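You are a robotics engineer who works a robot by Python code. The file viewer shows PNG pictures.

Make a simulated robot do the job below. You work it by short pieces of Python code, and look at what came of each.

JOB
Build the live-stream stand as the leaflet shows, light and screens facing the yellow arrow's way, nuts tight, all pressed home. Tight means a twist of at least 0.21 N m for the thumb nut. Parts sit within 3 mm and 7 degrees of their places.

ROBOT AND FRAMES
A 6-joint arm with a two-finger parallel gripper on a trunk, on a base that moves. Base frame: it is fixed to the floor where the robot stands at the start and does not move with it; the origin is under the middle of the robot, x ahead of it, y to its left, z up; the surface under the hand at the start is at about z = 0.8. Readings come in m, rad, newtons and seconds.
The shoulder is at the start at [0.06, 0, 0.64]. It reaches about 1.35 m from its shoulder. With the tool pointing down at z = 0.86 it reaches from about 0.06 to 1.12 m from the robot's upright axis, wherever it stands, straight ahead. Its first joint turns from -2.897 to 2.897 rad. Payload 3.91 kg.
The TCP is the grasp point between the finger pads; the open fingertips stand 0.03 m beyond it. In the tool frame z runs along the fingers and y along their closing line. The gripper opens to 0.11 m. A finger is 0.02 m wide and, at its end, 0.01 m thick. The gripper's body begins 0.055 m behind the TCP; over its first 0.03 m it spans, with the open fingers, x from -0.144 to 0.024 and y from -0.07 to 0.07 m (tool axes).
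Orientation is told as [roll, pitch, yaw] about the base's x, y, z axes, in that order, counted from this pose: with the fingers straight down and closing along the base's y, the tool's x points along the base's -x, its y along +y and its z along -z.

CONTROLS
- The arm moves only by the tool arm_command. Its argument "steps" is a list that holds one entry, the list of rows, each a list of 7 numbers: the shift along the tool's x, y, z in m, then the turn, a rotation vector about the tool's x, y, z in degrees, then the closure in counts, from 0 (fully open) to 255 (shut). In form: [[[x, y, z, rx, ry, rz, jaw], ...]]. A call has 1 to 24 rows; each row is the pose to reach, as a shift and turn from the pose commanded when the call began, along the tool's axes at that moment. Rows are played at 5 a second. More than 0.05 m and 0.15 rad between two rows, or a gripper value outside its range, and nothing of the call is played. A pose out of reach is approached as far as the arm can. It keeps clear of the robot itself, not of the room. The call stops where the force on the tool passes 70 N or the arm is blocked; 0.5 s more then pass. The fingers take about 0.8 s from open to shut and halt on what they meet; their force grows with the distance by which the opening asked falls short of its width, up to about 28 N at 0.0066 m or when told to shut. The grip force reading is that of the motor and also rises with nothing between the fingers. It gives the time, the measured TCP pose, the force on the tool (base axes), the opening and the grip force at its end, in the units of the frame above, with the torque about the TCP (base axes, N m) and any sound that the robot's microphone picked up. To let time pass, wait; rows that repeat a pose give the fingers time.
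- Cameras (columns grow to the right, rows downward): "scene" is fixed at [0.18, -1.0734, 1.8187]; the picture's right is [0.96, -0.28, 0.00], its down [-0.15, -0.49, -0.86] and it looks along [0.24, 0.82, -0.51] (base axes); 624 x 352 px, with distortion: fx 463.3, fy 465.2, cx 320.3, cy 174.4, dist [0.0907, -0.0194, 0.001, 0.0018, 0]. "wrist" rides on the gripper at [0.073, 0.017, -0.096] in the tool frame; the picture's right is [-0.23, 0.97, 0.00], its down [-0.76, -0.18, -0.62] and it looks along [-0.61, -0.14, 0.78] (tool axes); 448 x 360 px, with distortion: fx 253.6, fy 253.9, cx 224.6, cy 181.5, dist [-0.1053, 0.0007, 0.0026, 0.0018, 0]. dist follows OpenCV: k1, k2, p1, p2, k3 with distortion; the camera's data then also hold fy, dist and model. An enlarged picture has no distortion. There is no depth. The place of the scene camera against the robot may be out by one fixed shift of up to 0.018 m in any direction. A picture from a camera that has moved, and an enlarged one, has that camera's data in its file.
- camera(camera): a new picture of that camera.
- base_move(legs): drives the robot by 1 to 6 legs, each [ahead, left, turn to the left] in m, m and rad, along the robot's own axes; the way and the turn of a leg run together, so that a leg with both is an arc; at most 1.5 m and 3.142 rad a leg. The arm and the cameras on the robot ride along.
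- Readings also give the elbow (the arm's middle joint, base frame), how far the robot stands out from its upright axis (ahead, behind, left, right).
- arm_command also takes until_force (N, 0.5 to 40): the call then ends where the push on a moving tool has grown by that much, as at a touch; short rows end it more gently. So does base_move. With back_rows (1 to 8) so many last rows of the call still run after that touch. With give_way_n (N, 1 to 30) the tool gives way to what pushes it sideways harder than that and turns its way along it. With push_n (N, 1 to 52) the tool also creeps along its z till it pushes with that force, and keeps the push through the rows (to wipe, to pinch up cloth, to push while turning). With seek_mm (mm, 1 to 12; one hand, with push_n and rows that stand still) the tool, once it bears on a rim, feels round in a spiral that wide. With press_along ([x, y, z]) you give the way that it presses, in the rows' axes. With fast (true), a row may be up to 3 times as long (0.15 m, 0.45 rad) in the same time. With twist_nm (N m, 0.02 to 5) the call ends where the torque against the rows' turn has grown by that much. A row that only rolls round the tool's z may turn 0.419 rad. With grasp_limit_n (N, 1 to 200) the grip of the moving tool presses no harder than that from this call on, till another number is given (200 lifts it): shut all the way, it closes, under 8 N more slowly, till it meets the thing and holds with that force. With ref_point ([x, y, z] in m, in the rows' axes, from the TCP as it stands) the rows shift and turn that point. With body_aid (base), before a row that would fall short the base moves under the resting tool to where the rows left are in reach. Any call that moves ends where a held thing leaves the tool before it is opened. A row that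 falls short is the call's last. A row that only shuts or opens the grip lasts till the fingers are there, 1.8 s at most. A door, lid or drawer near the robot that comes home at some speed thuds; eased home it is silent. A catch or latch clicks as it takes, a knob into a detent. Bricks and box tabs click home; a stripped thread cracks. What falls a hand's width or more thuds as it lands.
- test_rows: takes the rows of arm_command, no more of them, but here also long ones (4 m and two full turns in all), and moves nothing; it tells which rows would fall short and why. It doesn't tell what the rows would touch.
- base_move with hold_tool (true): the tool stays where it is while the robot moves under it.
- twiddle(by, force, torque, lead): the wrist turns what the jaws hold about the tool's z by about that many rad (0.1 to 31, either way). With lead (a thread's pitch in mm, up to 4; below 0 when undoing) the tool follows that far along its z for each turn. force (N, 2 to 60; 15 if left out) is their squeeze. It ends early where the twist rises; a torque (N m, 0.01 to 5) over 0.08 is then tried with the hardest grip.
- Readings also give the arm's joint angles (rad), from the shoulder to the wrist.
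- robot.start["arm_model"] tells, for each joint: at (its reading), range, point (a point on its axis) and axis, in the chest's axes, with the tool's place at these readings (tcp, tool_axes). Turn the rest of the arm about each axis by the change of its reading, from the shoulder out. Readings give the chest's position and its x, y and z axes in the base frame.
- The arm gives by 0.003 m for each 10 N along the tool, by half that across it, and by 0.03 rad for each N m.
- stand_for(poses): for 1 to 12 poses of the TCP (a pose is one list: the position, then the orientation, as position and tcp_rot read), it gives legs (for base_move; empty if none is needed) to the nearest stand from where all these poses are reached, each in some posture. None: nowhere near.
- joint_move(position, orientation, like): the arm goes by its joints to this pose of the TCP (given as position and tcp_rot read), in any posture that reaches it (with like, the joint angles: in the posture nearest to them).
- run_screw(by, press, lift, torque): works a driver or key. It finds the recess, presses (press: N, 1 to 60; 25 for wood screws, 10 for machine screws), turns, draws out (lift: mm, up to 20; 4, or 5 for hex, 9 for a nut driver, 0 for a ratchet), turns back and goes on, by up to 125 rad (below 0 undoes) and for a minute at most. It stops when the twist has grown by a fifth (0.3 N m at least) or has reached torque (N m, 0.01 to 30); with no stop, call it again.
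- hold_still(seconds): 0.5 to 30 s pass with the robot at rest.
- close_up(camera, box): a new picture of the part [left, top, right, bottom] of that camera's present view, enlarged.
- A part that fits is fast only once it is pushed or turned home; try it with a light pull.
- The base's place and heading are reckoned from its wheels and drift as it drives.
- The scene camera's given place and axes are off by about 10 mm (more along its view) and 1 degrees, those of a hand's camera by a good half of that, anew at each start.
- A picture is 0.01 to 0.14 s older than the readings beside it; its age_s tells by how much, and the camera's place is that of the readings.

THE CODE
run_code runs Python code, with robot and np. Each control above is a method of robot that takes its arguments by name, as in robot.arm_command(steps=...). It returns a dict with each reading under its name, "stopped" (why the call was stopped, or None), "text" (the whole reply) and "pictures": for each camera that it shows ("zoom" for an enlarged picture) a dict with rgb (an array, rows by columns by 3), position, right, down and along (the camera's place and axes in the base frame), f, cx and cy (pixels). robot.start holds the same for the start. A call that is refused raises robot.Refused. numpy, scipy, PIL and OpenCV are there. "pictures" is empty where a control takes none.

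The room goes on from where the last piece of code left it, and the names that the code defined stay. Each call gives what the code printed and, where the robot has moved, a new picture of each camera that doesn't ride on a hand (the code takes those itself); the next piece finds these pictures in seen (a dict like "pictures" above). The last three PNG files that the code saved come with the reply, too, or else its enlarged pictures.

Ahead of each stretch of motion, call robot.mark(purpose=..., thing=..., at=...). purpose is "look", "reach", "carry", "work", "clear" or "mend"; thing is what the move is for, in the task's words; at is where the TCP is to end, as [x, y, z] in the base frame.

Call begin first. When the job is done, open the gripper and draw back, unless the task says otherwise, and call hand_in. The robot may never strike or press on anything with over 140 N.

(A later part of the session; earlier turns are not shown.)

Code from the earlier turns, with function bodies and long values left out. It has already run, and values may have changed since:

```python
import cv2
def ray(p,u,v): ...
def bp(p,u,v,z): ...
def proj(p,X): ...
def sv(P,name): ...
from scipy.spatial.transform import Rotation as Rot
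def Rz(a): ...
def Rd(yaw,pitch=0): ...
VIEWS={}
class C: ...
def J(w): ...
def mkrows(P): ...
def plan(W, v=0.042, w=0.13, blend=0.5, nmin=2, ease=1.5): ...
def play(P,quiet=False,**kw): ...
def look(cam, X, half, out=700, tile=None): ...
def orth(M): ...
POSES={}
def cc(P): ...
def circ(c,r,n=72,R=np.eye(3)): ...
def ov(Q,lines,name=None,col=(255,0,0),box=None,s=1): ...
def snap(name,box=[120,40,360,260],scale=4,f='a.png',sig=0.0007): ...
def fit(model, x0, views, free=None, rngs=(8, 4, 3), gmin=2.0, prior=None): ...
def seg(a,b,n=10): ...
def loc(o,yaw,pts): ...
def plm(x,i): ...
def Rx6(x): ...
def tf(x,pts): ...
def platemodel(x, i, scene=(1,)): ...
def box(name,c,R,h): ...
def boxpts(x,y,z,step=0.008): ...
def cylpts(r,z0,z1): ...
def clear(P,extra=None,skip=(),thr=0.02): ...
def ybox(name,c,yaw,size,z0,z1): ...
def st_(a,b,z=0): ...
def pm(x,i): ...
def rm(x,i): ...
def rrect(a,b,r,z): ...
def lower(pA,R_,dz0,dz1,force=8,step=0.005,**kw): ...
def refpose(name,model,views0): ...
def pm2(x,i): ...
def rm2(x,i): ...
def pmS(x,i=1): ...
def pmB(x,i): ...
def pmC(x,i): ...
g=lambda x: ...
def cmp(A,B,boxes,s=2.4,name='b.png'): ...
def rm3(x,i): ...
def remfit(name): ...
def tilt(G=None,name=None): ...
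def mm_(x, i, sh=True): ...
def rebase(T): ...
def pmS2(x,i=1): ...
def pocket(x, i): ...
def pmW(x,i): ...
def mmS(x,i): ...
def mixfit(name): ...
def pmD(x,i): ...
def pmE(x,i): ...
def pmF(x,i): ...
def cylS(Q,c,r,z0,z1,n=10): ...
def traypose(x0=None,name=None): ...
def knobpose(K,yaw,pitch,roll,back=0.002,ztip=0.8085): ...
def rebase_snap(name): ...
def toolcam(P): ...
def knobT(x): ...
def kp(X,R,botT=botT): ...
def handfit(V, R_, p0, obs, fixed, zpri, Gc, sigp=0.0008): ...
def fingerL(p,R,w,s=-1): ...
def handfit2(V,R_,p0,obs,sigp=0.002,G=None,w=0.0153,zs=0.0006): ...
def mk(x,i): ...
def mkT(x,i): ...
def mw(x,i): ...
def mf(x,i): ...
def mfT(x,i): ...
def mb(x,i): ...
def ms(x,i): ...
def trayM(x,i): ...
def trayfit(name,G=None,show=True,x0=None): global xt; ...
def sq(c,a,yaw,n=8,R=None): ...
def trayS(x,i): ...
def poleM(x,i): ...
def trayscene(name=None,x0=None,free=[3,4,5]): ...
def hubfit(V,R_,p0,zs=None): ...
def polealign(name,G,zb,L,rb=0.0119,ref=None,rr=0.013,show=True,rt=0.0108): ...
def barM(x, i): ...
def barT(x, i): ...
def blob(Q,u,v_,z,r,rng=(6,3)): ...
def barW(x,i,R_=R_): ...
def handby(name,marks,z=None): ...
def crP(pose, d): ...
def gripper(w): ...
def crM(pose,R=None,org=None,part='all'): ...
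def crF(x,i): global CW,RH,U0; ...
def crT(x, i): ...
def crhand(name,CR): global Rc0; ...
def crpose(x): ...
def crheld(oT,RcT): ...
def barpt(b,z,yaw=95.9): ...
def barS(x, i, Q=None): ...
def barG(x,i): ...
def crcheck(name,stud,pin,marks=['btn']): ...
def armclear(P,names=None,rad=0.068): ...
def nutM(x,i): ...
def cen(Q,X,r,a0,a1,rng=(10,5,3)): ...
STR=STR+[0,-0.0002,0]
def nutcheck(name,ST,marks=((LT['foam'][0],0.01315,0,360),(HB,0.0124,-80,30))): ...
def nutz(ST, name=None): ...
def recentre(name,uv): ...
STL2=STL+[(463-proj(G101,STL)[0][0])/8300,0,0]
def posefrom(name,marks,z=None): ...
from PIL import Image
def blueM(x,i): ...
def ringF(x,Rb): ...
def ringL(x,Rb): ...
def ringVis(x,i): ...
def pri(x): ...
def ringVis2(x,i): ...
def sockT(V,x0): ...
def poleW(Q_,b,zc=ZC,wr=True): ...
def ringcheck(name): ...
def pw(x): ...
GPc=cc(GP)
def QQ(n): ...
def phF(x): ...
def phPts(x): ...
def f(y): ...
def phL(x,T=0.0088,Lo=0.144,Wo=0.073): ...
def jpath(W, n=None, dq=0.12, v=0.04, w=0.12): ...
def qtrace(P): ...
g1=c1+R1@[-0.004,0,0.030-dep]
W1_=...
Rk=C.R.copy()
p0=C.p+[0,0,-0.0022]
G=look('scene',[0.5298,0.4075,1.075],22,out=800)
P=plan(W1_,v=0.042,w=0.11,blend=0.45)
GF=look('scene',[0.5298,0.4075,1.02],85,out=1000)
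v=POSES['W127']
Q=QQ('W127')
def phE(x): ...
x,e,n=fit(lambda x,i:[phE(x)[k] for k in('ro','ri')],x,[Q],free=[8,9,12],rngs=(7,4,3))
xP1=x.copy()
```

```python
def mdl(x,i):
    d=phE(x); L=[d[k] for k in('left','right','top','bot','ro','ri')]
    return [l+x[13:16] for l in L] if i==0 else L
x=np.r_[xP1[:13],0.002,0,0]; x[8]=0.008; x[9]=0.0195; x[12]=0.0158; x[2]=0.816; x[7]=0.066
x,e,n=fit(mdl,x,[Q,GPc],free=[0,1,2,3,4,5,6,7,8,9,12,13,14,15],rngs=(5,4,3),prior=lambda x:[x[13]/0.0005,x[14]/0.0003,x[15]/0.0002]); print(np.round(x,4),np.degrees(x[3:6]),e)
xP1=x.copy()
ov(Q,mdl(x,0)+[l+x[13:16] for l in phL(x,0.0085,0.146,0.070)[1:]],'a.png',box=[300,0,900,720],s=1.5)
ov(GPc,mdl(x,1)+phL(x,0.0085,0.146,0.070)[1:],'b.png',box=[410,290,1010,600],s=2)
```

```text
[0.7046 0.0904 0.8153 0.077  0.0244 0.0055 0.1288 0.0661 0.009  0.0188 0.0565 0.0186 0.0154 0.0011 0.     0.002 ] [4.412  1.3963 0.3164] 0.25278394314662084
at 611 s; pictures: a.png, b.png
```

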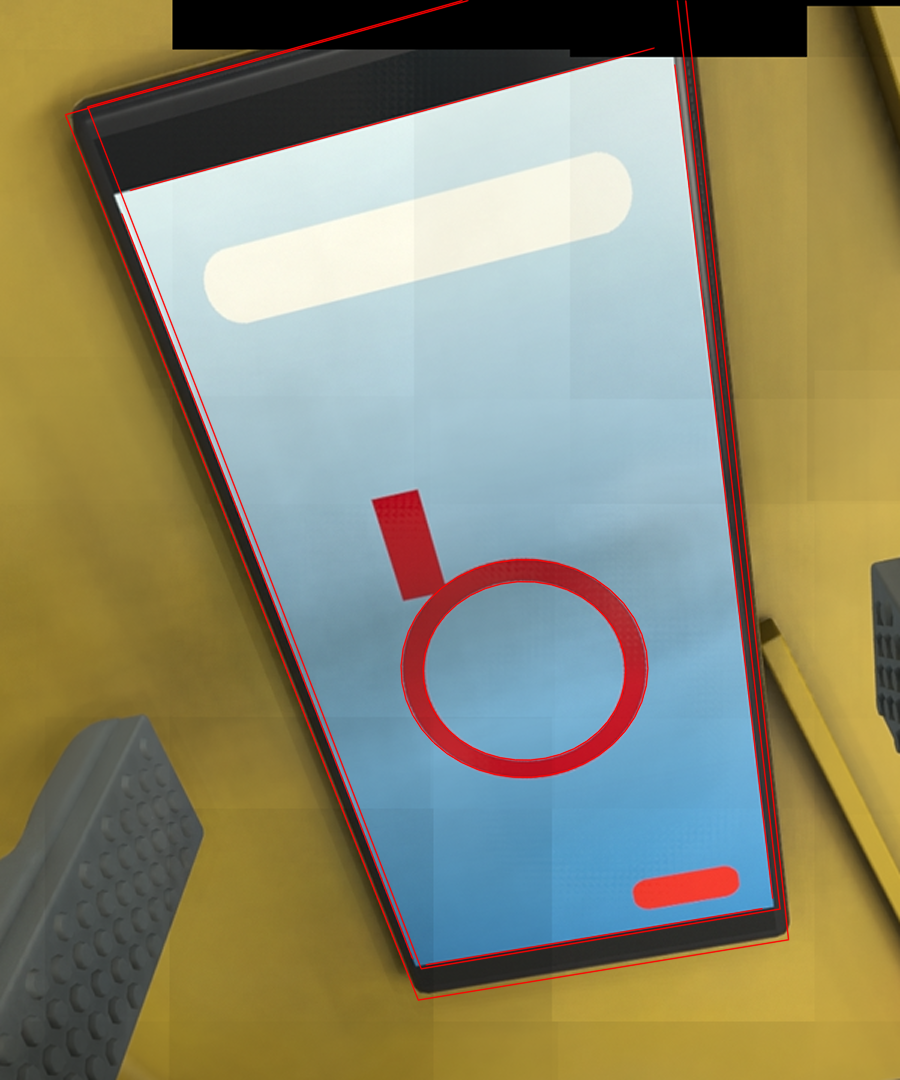

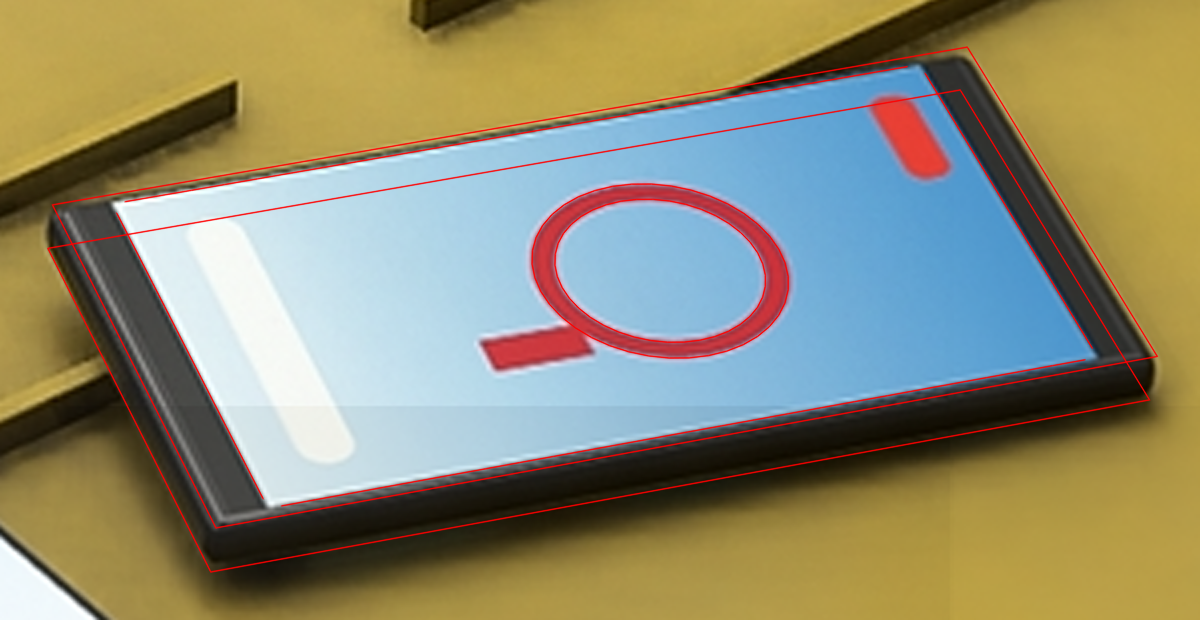

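```python
c1,R1=phF(xP1); c1=np.array([0.7046,0.0904,0.8173]); RG1=orth(R1@Rd(0)); dep=0.0073
g1=c1+R1@[-0.004,0,0.030-dep]; print(g1)
cmd=g1+[-0.0008,-0.0004,-0.0003]
P=plan([(cmd+R1@[0,0,0.018],RG1,J(0.086)),(cmd,RG1,J(0.082))],v=0.008,w=0.04,ease=1.2,blend=0.3); P.append(P[-1])
r=play(P)
def phT(name,x0,keys=('left','right','ro','ri','top','bot'),free=[0,1,2,3,4,5],f='a.png',rngs=(12,6,3,3)):
    Qt=toolcam(VIEWS[name]); h,w=Qt['rgb'].shape[:2]
    def m(x,i):
        d=phE(x); return [d[k] for k in keys]
    x,e,n=fit(m,x0,[Qt],free=free,rngs=rngs)
    c,R_=phF(x); print('phone in tool',np.round(c*1000,2),'rot vs square',np.round(np.degrees(Rot.from_matrix(R_@Rd(0)).as_rotvec()),2),round(e,2))
    if f: ov(Qt,list(phE(x).values()),f)
    return x
V=snap('W128',box=[40,20,410,280],scale=3,f=None); v=POSES['W128']
xt0=np.r_[v['R'].T@(c1-v['p']),Rot.from_matrix(v['R'].T@R1).as_euler('xyz'),xP1[6:13]]
xt=phT('W128',xt0)
```

```text
[0.7012 0.0886 0.84  ]
t 612.6 pos [0.7019 0.0898 0.8402] rpy [4.41 1.38 0.4 ] F [-1.2, 0.1, 0.6] T [0.02, -0.05, 0.02] w 0.0822 gf 0.1 stop: None
    joints allow a turn about the tool's z of: [3.142, -2.793]
    rows 7 meas-cmd mm/deg [ 1.54  1.57  0.48 -0.   -0.02  0.08]
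W128 cam-cmd [ 2.9  0.5 -0.1] [0.03 0.01 0.03]
phone in tool [-2.63 -1.25 22.98] rot vs square [-0.09 -0.09  0.11] 0.26
at 613 s; pictures: scene, a.png
```

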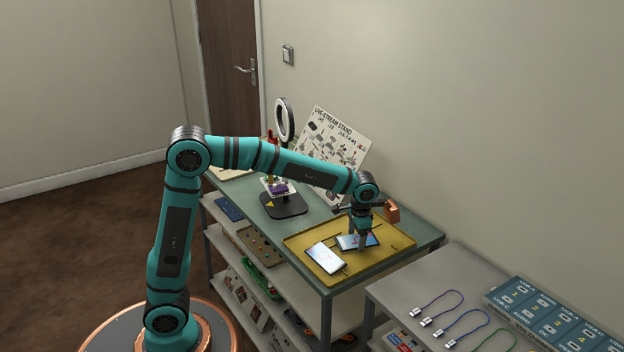

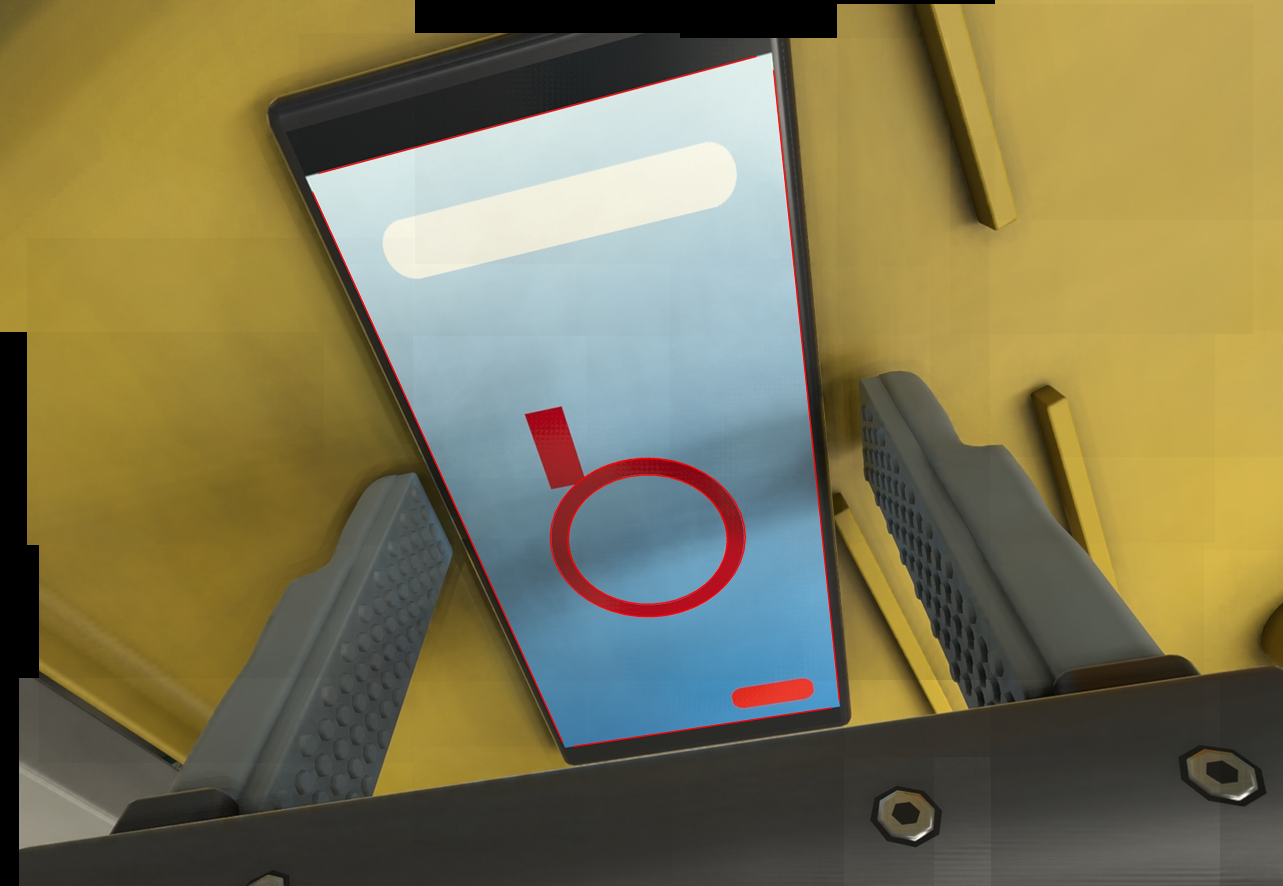

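```python
g2=C.p+RG1@[0,-0.001,0.0004]
r=play([(g2,RG1,J(0.076)),(g2,RG1,255)],grasp_limit_n=200)
V=snap('W129',box=[40,20,410,280],scale=3,f=None); xt=phT('W129',xt,f=None)
robot.mark(purpose='carry',thing='phone',at=[0.489,0.540,1.075])
P=plan([(g2+[0,0,0.02],Rd(0.3,-2),255)],v=0.006,w=0.035,ease=1.5); P.append(P[-1])
r=play(P)
V=snap('W130',box=[40,20,410,280],scale=3,f=None); xt=phT('W130',xt)
```

```text
t 613.4 pos [0.7024 0.0885 0.8389] rpy [4.35 1.38 0.4 ] F [-0.8, 0.3, 2.4] T [-0.04, -0.03, 0.01] w 0.0714 gf 27.9 stop: None
    joints allow a turn about the tool's z of: [3.142, -2.793]
    rows 2 meas-cmd mm/deg [ 2.04  1.23 -0.35 -0.06 -0.02  0.09]
W129 cam-cmd [3.2 0.1 0.6] [-0.02  0.1  -0.05]
phone in tool [-2.71 -0.11 22.95] rot vs square [-0.15 -0.11  0.11] 0.25
t 614.7 pos [0.7026 0.0874 0.8582] rpy [ 0.29 -1.95  0.52] F [0.4, 0.3, -1.0] T [0.01, 0.01, 0.0] w 0.0714 gf 28.6 stop: None
    joints allow a turn about the tool's z of: [2.967, -2.793]
    rows 6 meas-cmd mm/deg [ 2.24  0.13 -1.05  0.29  0.05  0.23]
W130 cam-cmd [ 3.6  0.4 -1.9] [0.26 0.12 0.26]
phone in tool [-2.72 -0.12 22.94] rot vs square [-0.2  -0.07  0.11] 0.25
at 615 s; pictures: scene, a.png
```

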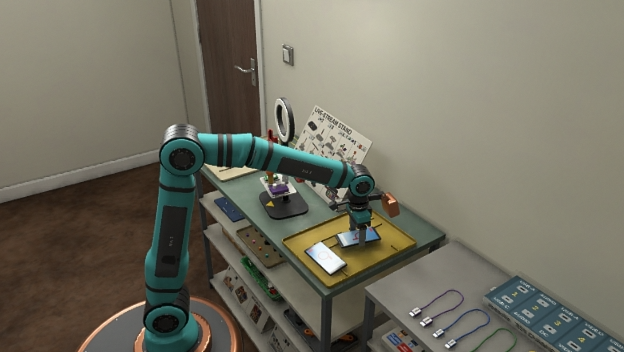

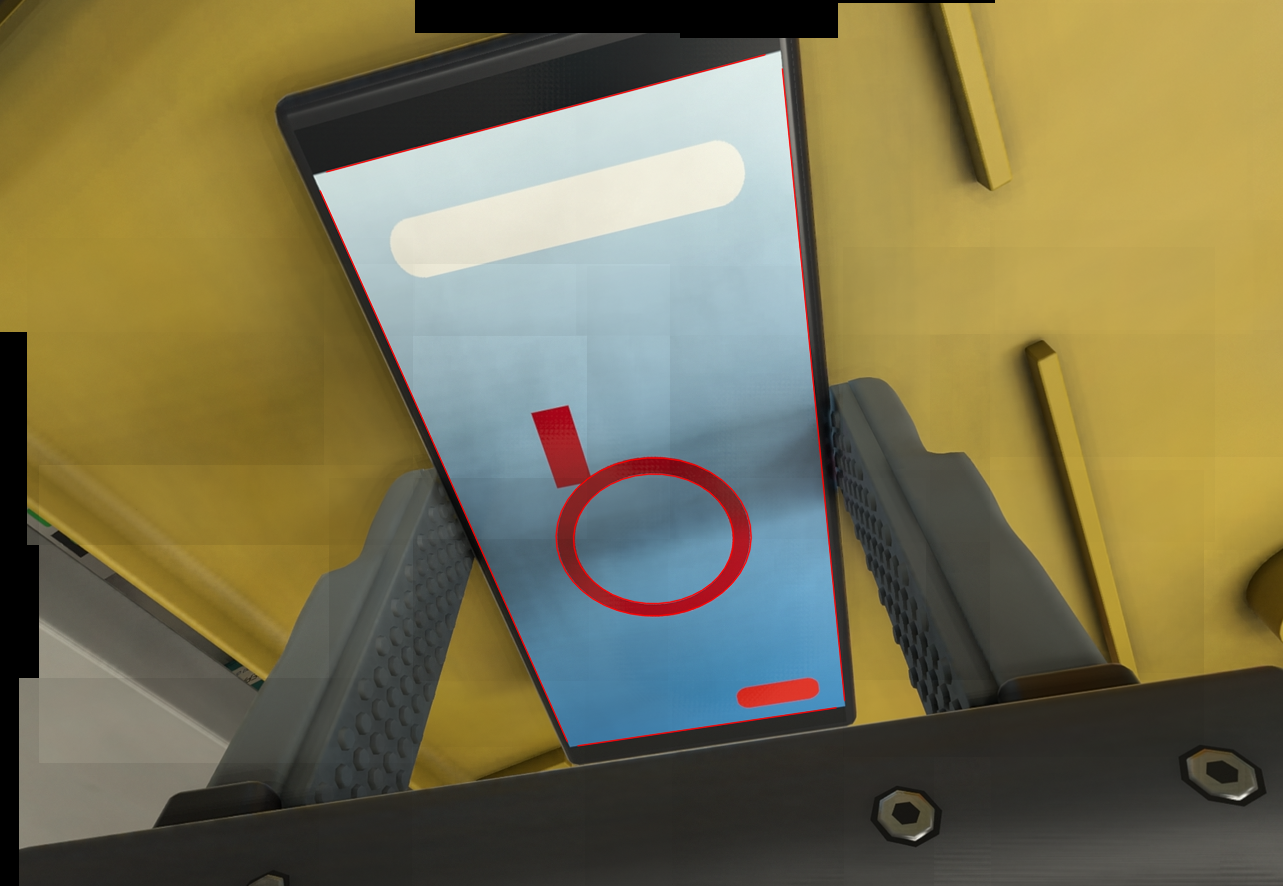

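```python
xtP=xt.copy()
print(STL2,STR)
Q109,Q110=QQ('W109'),QQ('W110')
Rs=Rz(np.radians(5.9)); S0=np.array([0.5298,0.4075,0])
def toS(X): return np.round(((np.array(X)-S0)@Rs)*1000,1)
pts110=dict(outer_near_tip=(632,198),inner_near_tip=(652,213),slot_near=(590,320),slot_far=(676,364),inner_far_tip=(752,268),outer_far_tip=(771,283))
for k,u in pts110.items(): print(k,toS(bp(Q110,*u,1.043)))
pts109=dict(outer_near_tip=(738,254),inner_near_tip=(756,272),slot_near=(671,361),slot_far=(741,417),inner_far_tip=(829,342),outer_far_tip=(846,360))
for k,u in pts109.items(): print(k,toS(bp(Q109,*u,1.043)))
print('nut',toS(bp(Q109,441,519,1.0191)),toS(bp(Q110,439,522,1.0191)))
GL=look('scene',[0.515,0.543,1.03],11,out=660); sv(GL,'a.png')
for k in VIEWS:
    if k in POSES and int(k[1:])>=88:
        Q_=QQ(k); h,w=Q_['rgb'].shape[:2]; u=proj(Q_,barpt(0.172,1.043))[0]; u2=proj(Q_,barpt(0.10,1.043))[0]
        if 0<u[0]<w and 0<u[1]<h: print(k,u.astype(int),u2.astype(int))
```

```text
[0.5238 0.4648 1.0112] [0.5358 0.35   1.0109]
outer_near_tip [  -7.6  109.1 1043. ]
inner_near_tip [  -5.2  108.8 1043. ]
slot_near [  -4.9   97.8 1043. ]
slot_far [   5.1   97.8 1043. ]
inner_far_tip [   5.9  108.9 1043. ]
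outer_far_tip [   8.3  108.6 1043. ]
outer_near_tip [  -7.7  109.3 1043. ]
inner_near_tip [  -5.2  109.3 1043. ]
slot_near [  -4.7   98.4 1043. ]
slot_far [   5.2   98.8 1043. ]
inner_far_tip [   5.5  109.4 1043. ]
outer_far_tip [   8.3  109.3 1043. ]
nut [  -0.6   57.9 1019.1] [  -0.6   56.9 1019.1]
at 615 s; pictures: a.png
```

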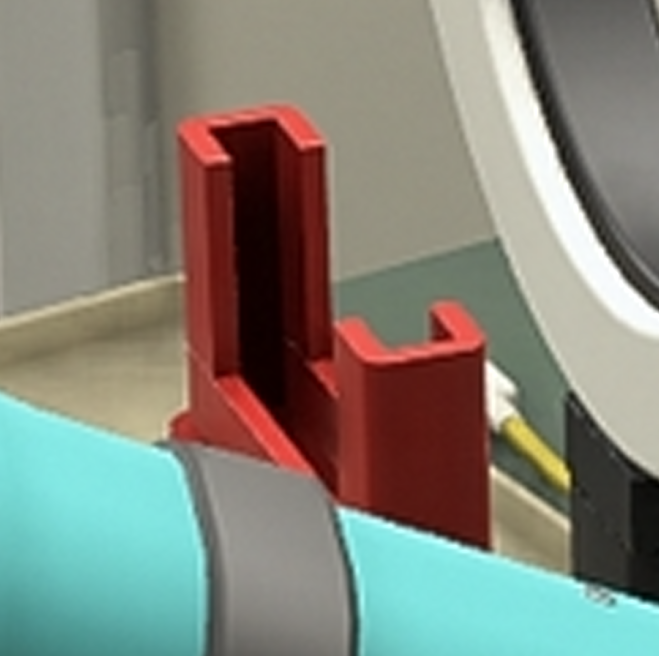

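```python
def crF(x): return np.array(x[:3]),Rz(np.radians(x[3]))
def crE(x,HL=0.0368):
    # x: slot centre at the uprights' top, yaw
    c,R_=crF(x); T=lambda a,b,n=5:seg(c+R_@np.array(a),c+R_@np.array(b),n); d={}
    o=0.008; s=0.005; e=HL+0.003; t=HL-0.0108
    for nm,sg in(('L',1),('R',-1)):
        d[nm+'end']=T([-o+.002,sg*e,0],[o-.002,sg*e,0]); d[nm+'endi']=T([-s+.001,sg*HL,0],[s-.001,sg*HL,0])
        for f,sa in(('f',-1),('b',1)):
            d[nm+f+'o']=T([sa*o,sg*(t+.001),0],[sa*o,sg*(e-.002),0]); d[nm+f+'i']=T([sa*s,sg*(t+.001),0],[sa*s,sg*(HL-.001),0])
            d[nm+f+'tipo']=T([sa*o,sg*t,-0.002],[sa*o,sg*t,-0.026],8); d[nm+f+'tipi']=T([sa*s,sg*t,-0.002],[sa*s,sg*t,-0.026],8)
            d[nm+f+'cor']=T([sa*(o-.0004),sg*(e-.0010),-0.002],[sa*(o-.0004),sg*(e-.0010),-0.026],8)
            d[nm+f+'tip']=T([sa*o,sg*t,0],[sa*s,sg*t,0],2)
    return d
xL0=np.r_[S0+Rs@[0.0003,0.1355,1.043],5.9]
GLc=cc(GL); ov(GLc,list(crE(xL0).values()),'a.png',s=1.5); ov(Q110,list(crE(xL0).values()),'b.png',box=[480,80,860,450],s=2.4)
```

```text
at 615 s; pictures: a.png, b.png
```

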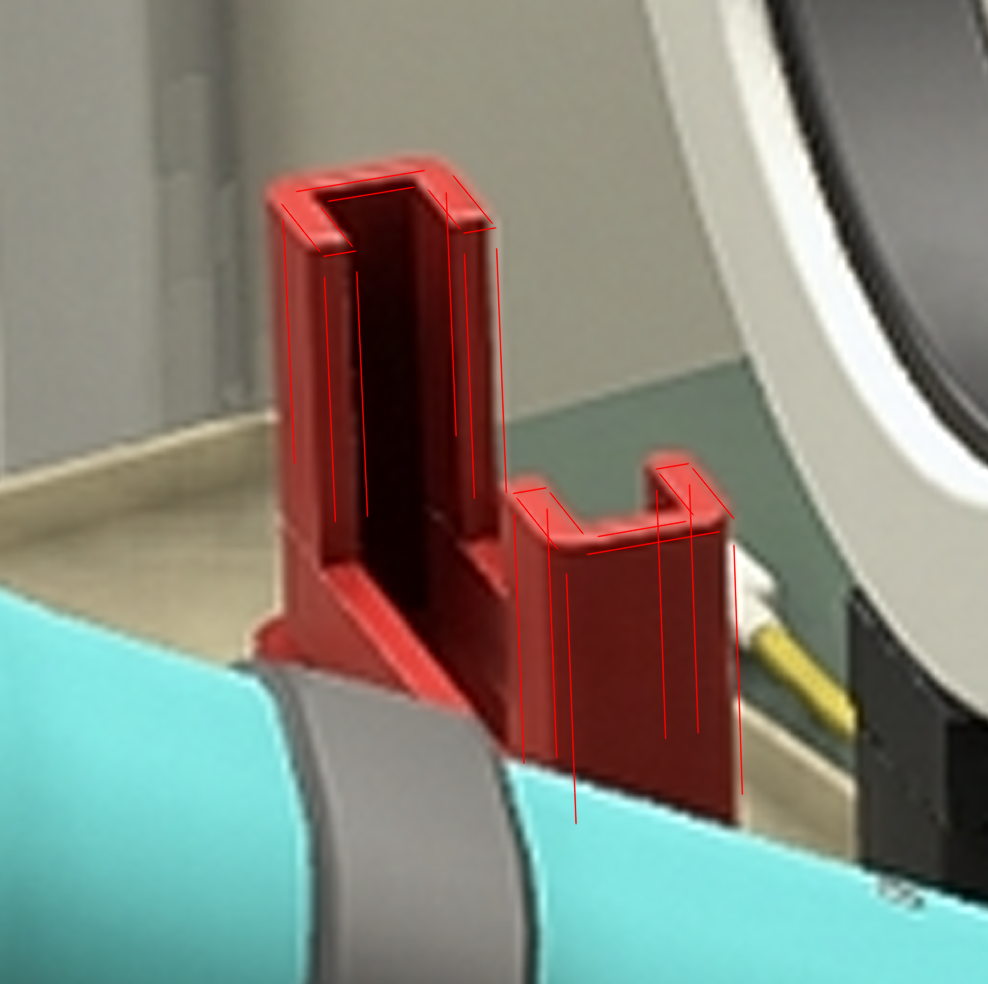

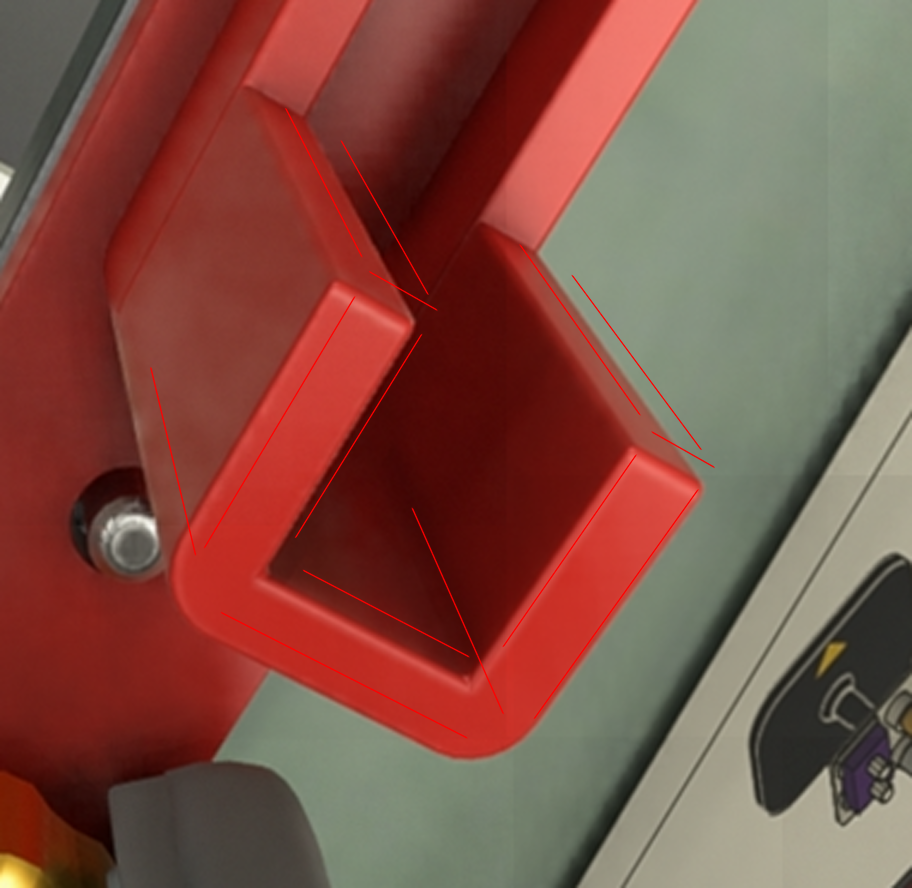

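```python
slotL=S0+Rs@[-0.0002,0.1355,1.044]
botT1=np.array([xtP[0]+0.0744,xtP[1],xtP[2]+0.0044]); print(botT1)
heldP=boxpts((xtP[0]-0.072,botT1[0]),(-0.036,0.036),(0.023,0.032),0.006)
RP=Rd(5.9,-90); hv=slotL+[0,0,0.007]-RP@botT1; print(hv)
Wc=[([0.665,0.088,0.95],Rd(1,-8),None),([0.50,0.125,1.10],Rd(2,-25),None),([0.42,0.29,1.135],Rd(5,-54),None),([0.435,0.50,1.14],Rd(5.9,-85),None),(hv+[-0.012,-0.002,0.016],RP,None),(hv+[0,-0.001,0],RP,None)]
P=plan(Wc,v=0.042,w=0.115,blend=0.45,ease=1.5)
clear(P,extra={'w':0.0714,'held':heldP},thr=0.04); armclear(P); qtrace(P)
print(robot.test_rows(steps=[mkrows(P[:24])])['text'][:400])
```

```text
[ 0.0717 -0.0001  0.0273]
[0.4885 0.5396 1.1227]
rows 21 clear: {'fingers-table': (38, 0), 'fingers-ring': (5, 20), 'held-table': (33, 0), 'held-crL': (7, 20), 'held-ring': (16, 19)}
   end q [-1.01 -0.25  2.1  -1.78  0.93  1.91] max step 0.26 err 0.0000 margin 0.44
arm: {}
[0.695 0.087 0.873] [ 0.1   0.11  1.82  0.    1.16 -0.1 ] 0.0
[0.681 0.088 0.908] [ 0.1   0.05  1.82  0.01  1.18 -0.11] 0.0
[0.664 0.089 0.945] [ 0.1   0.    1.81  0.02  1.19 -0.12] 0.0
[0.638 0.094 0.974] [ 0.1  -0.07  1.83  0.02  1.19 -0.13] 0.0
[0.608 0.101 1.001] [ 0.09 -0.14  1.86  0.03  1.19 -0.13] 0.0
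[0.579 0.107 1.028] [ 0.09 -0.21  1.88  0.04  1.18 -0.12] 0.0
[0.549 0.114 1.056] [ 0.08 -0.28  1.89  0.04  1.19 -0.12] 0.0
[0.519 0.121 1.082] [ 0.07 -0.34  1.9   0.04  1.19 -0.12] 0.0
[0.494 0.14  1.102] [ 0.03 -0.41  1.92  0.04  1.16 -0.08] 0.0
[0.476 0.174 1.11 ] [-0.07 -0.47  1.96 -0.01  1.07  0.02] 0.0
[0.459 0.21  1.118] [-0.19 -0.53  2.   -0.1   0.98  0.16] 0.0
[0.441 0.246 1.126] [-0.35 -0.57  2.04 -0.25  0.9   0.35] 0.0
[0.426 0.283 1.133] [-0.52 -0.6   2.07 -0.46  0.86  0.59] 0.0
[0.422 0.322 1.136] [-0.68 -0.59  2.09 -0.7   0.83  0.85] 0.0
[0.425 0.363 1.137] [-0.81 -0.55  2.11 -0.93  0.83  1.1 ] 0.0
[0.428 0.404 1.138] [-0.91 -0.51  2.12 -1.15  0.85  1.32] 0.0
[0.431 0.445 1.139] [-0.99 -0.45  2.12 -1.35  0.89  1.51] 0.0
[0.436 0.485 1.14 ] [-1.05 -0.39  2.12 -1.53  0.94  1.67] 0.0
[0.455 0.517 1.139] [-1.05 -0.32  2.1  -1.66  0.95  1.79] 0.0
[0.48  0.535 1.13 ] [-1.02 -0.27  2.09 -1.75  0.94  1.88] 0.0
[0.488 0.539 1.123] [-1.01 -0.25  2.1  -1.78  0.93  1.91] 0.0
every row is in reach
at 615 s; pictures: scene
```

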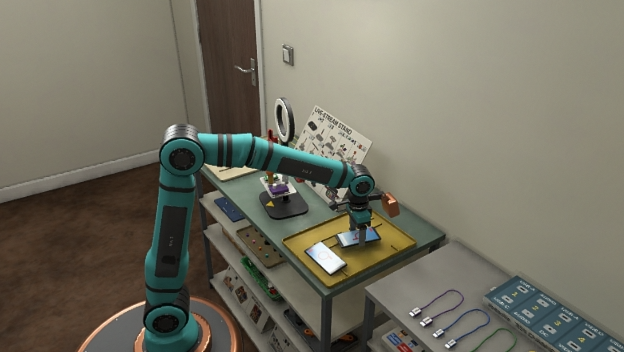

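```python
Wc=[([0.665,0.088,0.95],Rd(1,-8),None),([0.50,0.125,1.10],Rd(2,-25),None),([0.42,0.29,1.135],Rd(5,-54),None),([0.425,0.528,1.14],Rd(5.9,-86),None),(hv+[-0.014,-0.001,0.014],RP,None),(hv+[-0.001,-0.0005,0],RP,None)]
P=plan(Wc,v=0.041,w=0.115,blend=0.45,ease=2.0); P.append(P[-1])
clear(P,extra={'w':0.0714,'held':heldP},thr=0.04); print([np.round(p[0],3).tolist() for p in P[-7:]])
assert len(P)<=24
r=play(P)
V=snap('W131',box=[0,0,448,260],scale=2.6,f='a.png')
G=look('scene',[0.515,0.543,1.06],18,out=800); sv(G,'b.png')
```

```text
rows 23 clear: {'fingers-table': (35, 0), 'fingers-ring': (7, 21), 'held-table': (30, 0), 'held-crL': (7, 21), 'held-ring': (19, 20)}
   end q [-1.01 -0.25  2.1  -1.78  0.94  1.91] max step 0.26 err 0.0000 margin 0.45
[[0.423, 0.436, 1.138], [0.424, 0.477, 1.139], [0.428, 0.515, 1.139], [0.455, 0.534, 1.137], [0.48, 0.538, 1.128], [0.487, 0.539, 1.123], [0.487, 0.539, 1.123]]
t 619.9 pos [0.4869 0.5399 1.1203] rpy [  4.98 -90.01   1.2 ] F [0.1, -0.6, -2.0] T [0.0, 0.06, 0.01] w 0.0714 gf 28.3 stop: None
    joints allow a turn about the tool's z of: [1.047, -4.887]
    rows 23 meas-cmd mm/deg [-0.56  0.83 -2.38  0.   -0.01  0.29]
W131 cam-cmd [-0.5  0.2  0.1] [0.   0.15 0.23]
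at 620 s; pictures: scene, a.png, b.png
```

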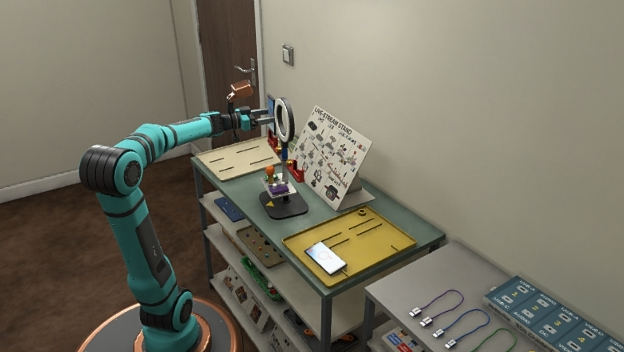

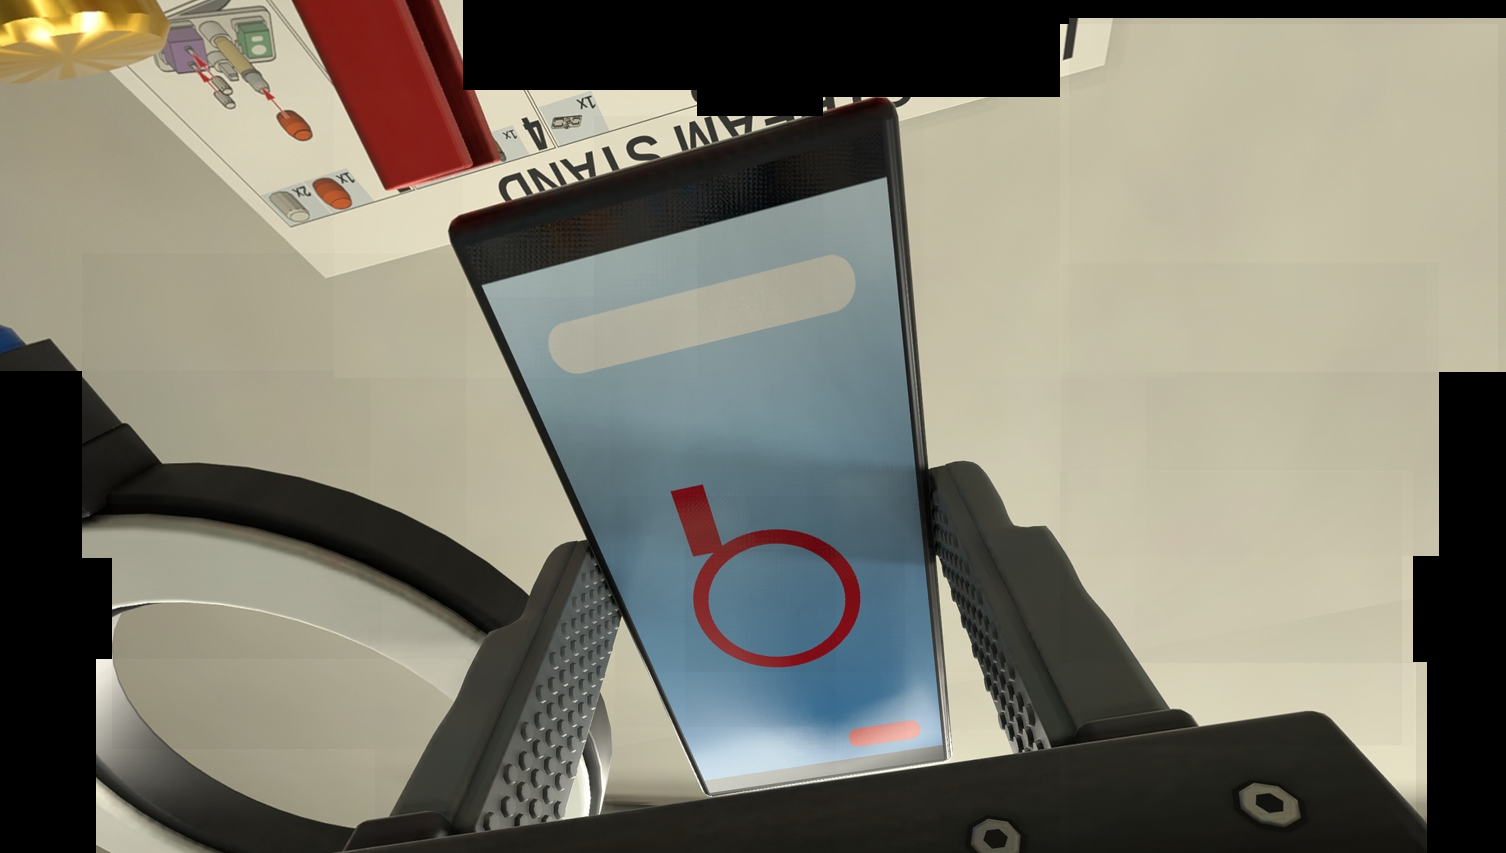

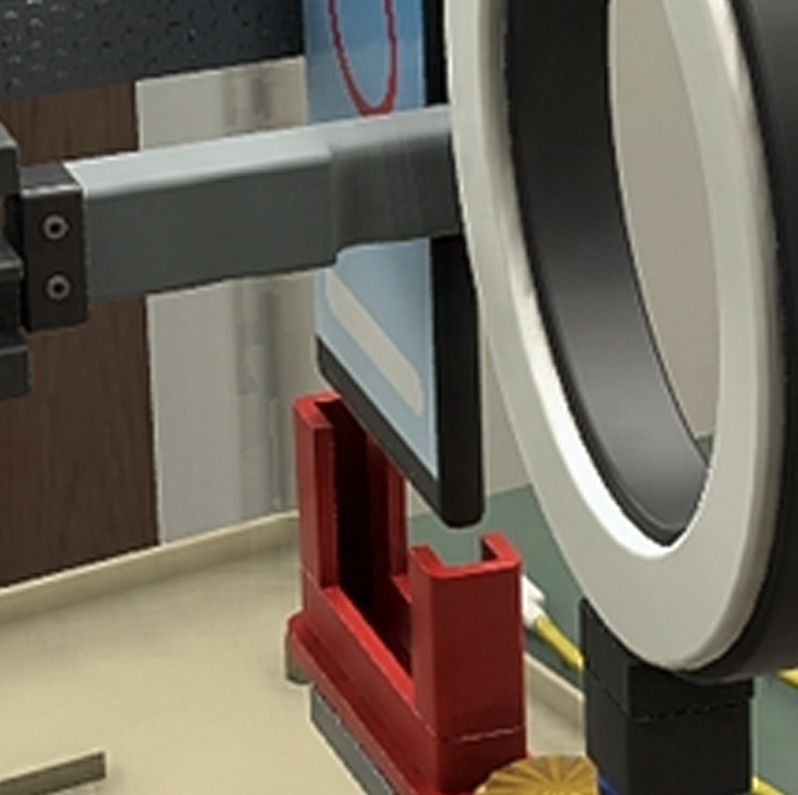

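```python
xt=phT('W131',xtP,keys=('left','right','ro','ri','bot'),f=None)
def phBody(xt,p,R,T=0.0088,W=0.072):
    c,R_=phF(xt); c=p+R@c; R_=R@R_; Tf=lambda a,b,n=8:seg(c+R_@np.array(a),c+R_@np.array(b),n); xb=-0.0744
    d=dict(botF=Tf([xb,-W/2+.004,-.001],[xb,W/2-.004,-.001]),
      rF=Tf([xb+.004,-W/2,-.001],[-0.02,-W/2,-.001]),lF=Tf([xb+.004,W/2,-.001],[-0.02,W/2,-.001]),
      rB=Tf([xb+.004,-W/2+.0012,-T+.0002],[-0.035,-W/2+.0012,-T+.0002]),lFs=Tf([xb+.006,W/2-.0012,-.0002],[-0.055,W/2-.0012,-.0002]),
      scrR=Tf([-0.062,-xt[7]/2,0],[-0.022,-xt[7]/2,0]),scrB=Tf([-xt[6]/2,-0.03,0],[-xt[6]/2,0.03,0]),rbot=Tf([xb,-W/2+.001,-.002],[xb,-W/2+.001,-T+.002],3))
    return d,c+R_@[xb,0,-T/2],R_
v=POSES['W131']; Q=QQ('W131'); Gc=cc(G)
d,bc,R_=phBody(xt,v['p'],v['R']); print('bottom centre',bc,'slot',slotL,np.degrees(Rot.from_matrix(R_@(Rs@Rd(0,-90)@Rd(0).T).T).as_rotvec()))
xL=np.r_[slotL,5.9]; E=crE(xL)
ov(Q,list(d.values())+[E[k] for k in E if k[0]=='R'],'a.png',col=(0,255,0),box=[260,0,700,330],s=2.5)
ov(Gc,list(d.values())+list(E.values()),'b.png',col=(0,255,0),box=[260,230,560,730],s=2)
```

```text
phone in tool [-2.63 -0.11 23.11] rot vs square [ 0.07 -0.16  0.11] 0.26
bottom centre [0.5144 0.5426 1.0497] slot [0.5157 0.5423 1.044 ] [ 0.1293 -0.0823  0.1848]
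at 620 s; pictures: a.png, b.png
```

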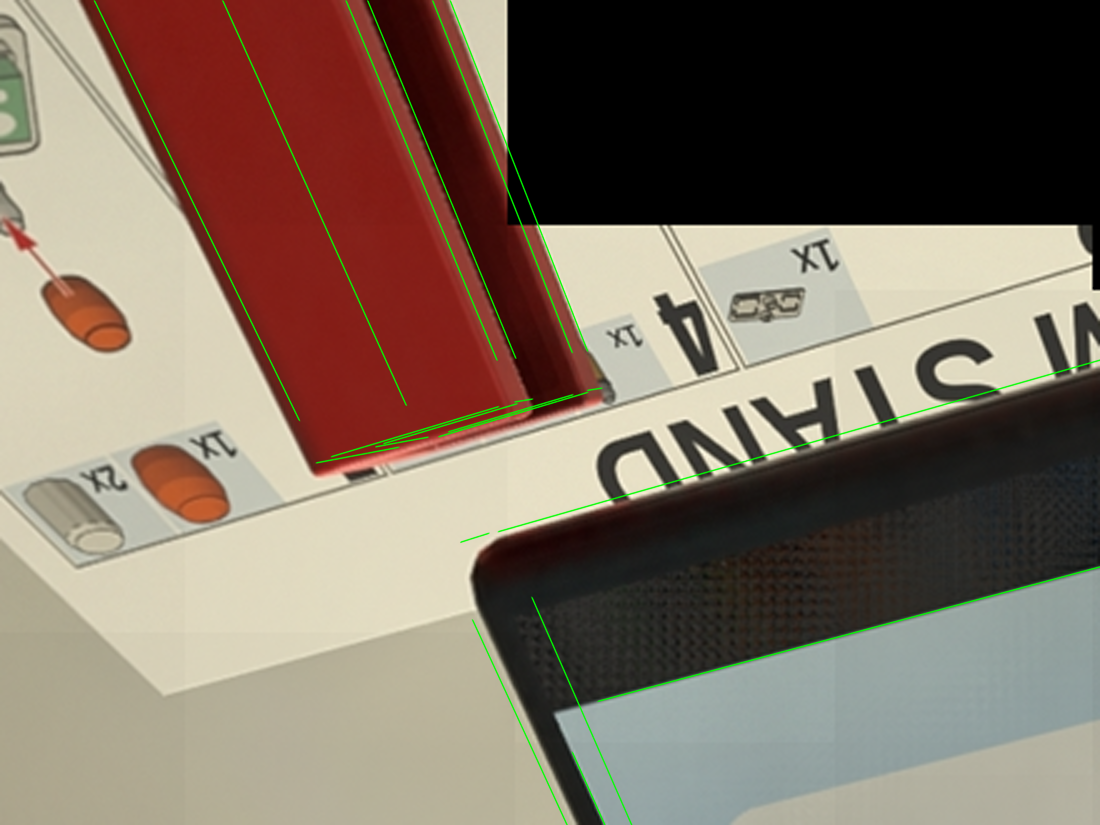

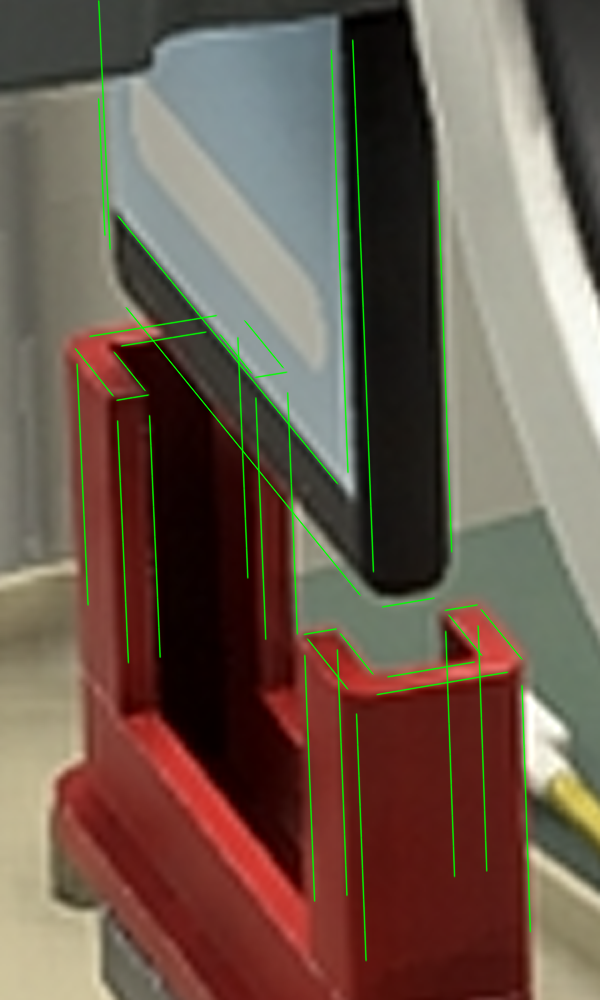

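```python
def phcheck(name,slot,xt,show=True,G=None):
    v=POSES[name]; Q=QQ(name); G=G or look('scene',slot+[0,0,0.016],18,out=800); Gc=cc(G)
    # cradle in the scene (x) and in the wrist picture (y,z)
    xs,e1,n=fit(lambda x,i:[crE(x)[k] for k in('Lfcor','Rftipo','Rbcor')],np.r_[slot,5.9],[Gc],free=[0],rngs=(5,3))
    xw,e2,n=fit(lambda x,i:[crE(x)[k][:5] for k in('Rfcor','Rbtipo')],np.r_[slot,5.9],[Q],free=[1],rngs=(12,6,3))
    ph=v['p']+[0,slot[1]-xw[1],0]
    def pm(x,i): d,_,_=phBody(xt,x,v['R'],T=0.0082,W=0.0714); return [d['scrR'],d['rB']]
    xf,e3,n=fit(pm,ph,[Gc],free=[0],rngs=(8,4,3))
    d,bc,R_=phBody(xt,xf,v['R'],T=0.0082,W=0.0714)
    print('slot scene dx %.2f wrist dy %.2f hand dx %.2f'%((xs[0]-slot[0])*1e3,(xw[1]-slot[1])*1e3,(xf[0]-ph[0])*1e3),'bottom-slot (a,b,z) mm',np.round((bc-xs[:3])@Rs*1000,2),'rot',np.round(np.degrees(Rot.from_matrix(R_@(Rs@Rd(0,-90)@Rd(0).T).T).as_rotvec()),2),np.round([e1,e2,e3],2))
    if show:
        E=crE(xw); d0,_,_=phBody(xt,v['p'],v['R'],T=0.0082,W=0.0714); u=proj(Q,slot+Rs@[0,-0.036,0])[0].astype(int)
        ov(Q,list(d0.values())+[E[k] for k in E if k[0]=='R'],'a.png',col=(0,255,0),box=[max(u[0]-180,0),max(u[1]-200,0),u[0]+220,u[1]+130],s=2.5)
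        u=proj(Gc,slot)[0].astype(int); ov(Gc,list(d.values())+list(crE(xs).values()),'b.png',col=(0,255,0),box=[u[0]-160,max(u[1]-260,0),u[0]+160,u[1]+260],s=2)
p0=C.p.copy(); RP2=Rd(5.75,-90)
P=plan([(p0+[0.0002,-0.0006,-0.003],RP2,255)],v=0.002,ease=1.0); P.append(P[-1])
r=play(P)
V=snap('W132',box=[40,0,340,200],scale=3,f=None)
phcheck('W132',slotL,xt)
```

```text
t 620.8 pos [0.4867 0.5392 1.1193] rpy [ 13.69 -89.9   -7.51] F [-1.0, 0.0, -1.1] T [-0.02, 0.04, -0.03] w 0.0714 gf 28.1 stop: None
    joints allow a turn about the tool's z of: [1.047, -4.887]
    rows 4 meas-cmd mm/deg [-0.96  0.73 -0.38  0.01  0.1   0.44]
W132 cam-cmd [0.1 0.2 1.3] [0.1  0.05 0.41]
slot scene dx -0.74 wrist dy -0.03 hand dx -0.12 bottom-slot (a,b,z) mm [-0.7  -0.17  4.35] rot [ 0.19 -0.07  0.2 ] [1.02 1.62 0.53]
at 621 s; pictures: scene, a.png, b.png
```

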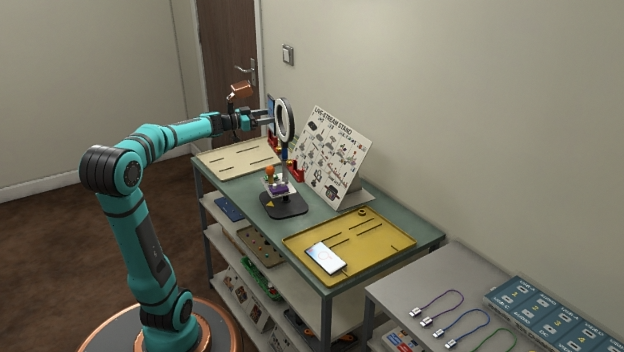

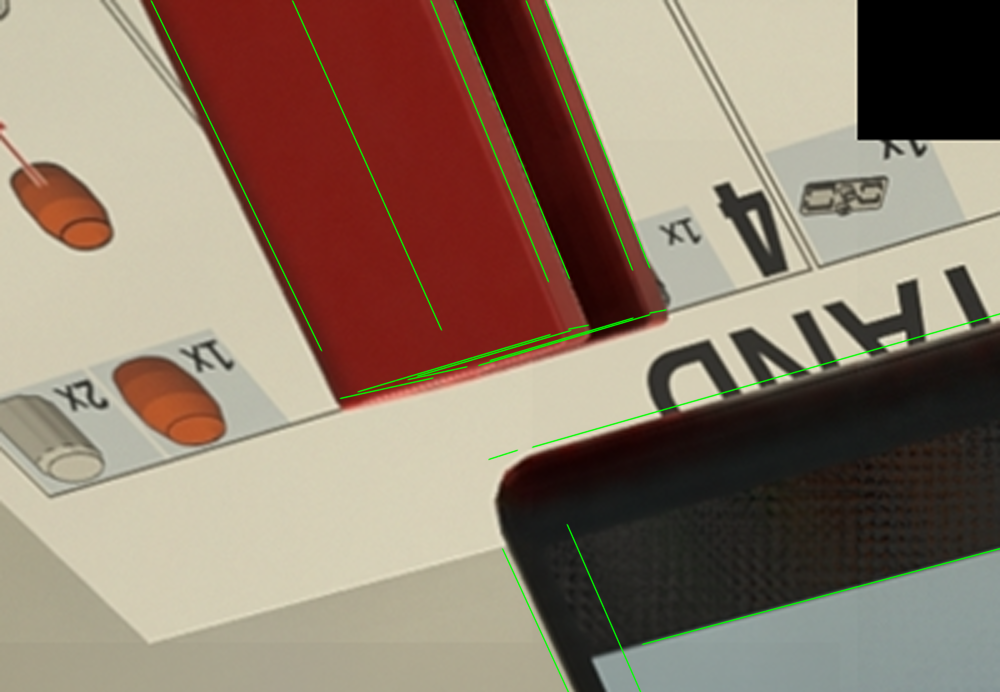

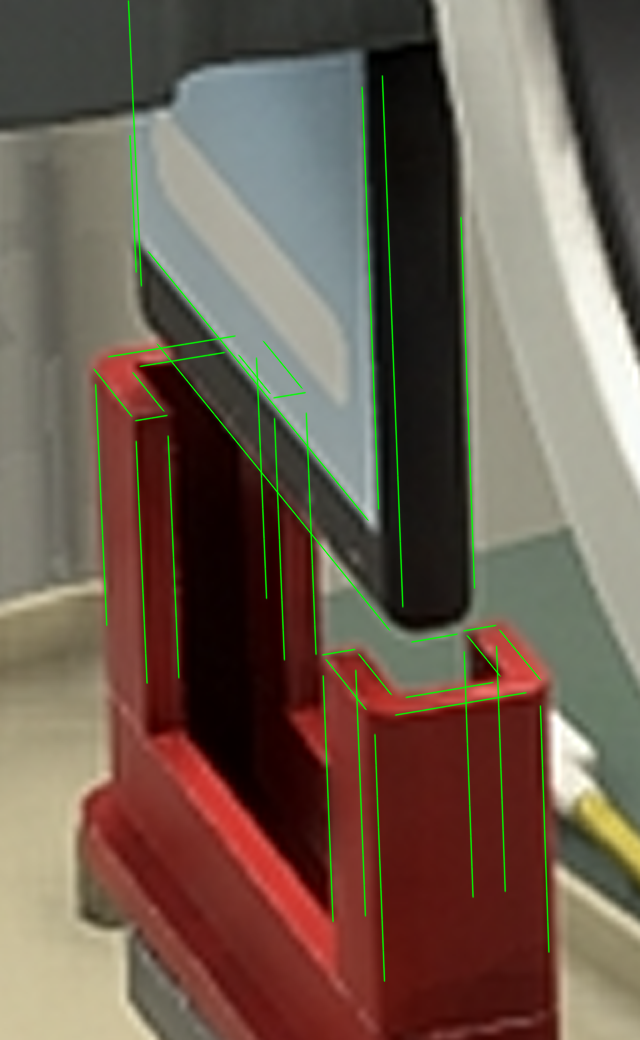

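```python
def hitA(Q_,u,v,a):
    o,d=ray(Q_,u,v); n=Rs[:,0]; t=(a-(o-S0)@n)/(d@n); return toS(o+t*d)
im=Q110['rgb'][0:260,560:860].astype(float); im=np.clip((im/255)**0.6*255,0,255).astype(np.uint8); Image.fromarray(cv2.resize(im,None,fx=3.3,fy=3.3,interpolation=cv2.INTER_CUBIC)).save('a.png')
for u in ((646.7,180),(700.8,80)): print(hitA(Q110,*u,0.0052))
for u in ((681,173),(731,80)): print('wall top',hitA(Q110,*u,0.0052))
ov(Q110,[seg(S0+Rs@[0.0052,0.10,z],S0+Rs@[0.0052,0.16,z],4) for z in (1.0005,1.003,1.006,1.011,1.014)],'b.png',col=(0,255,0),box=[560,0,860,260],s=3.3)
```

```text
[  5.2 104.5 999.7]
[  5.2 117.1 997.4]
wall top [   5.2  108.7 1010.7]
wall top [   5.2  119.3 1008.3]
at 621 s; pictures: a.png, b.png
```

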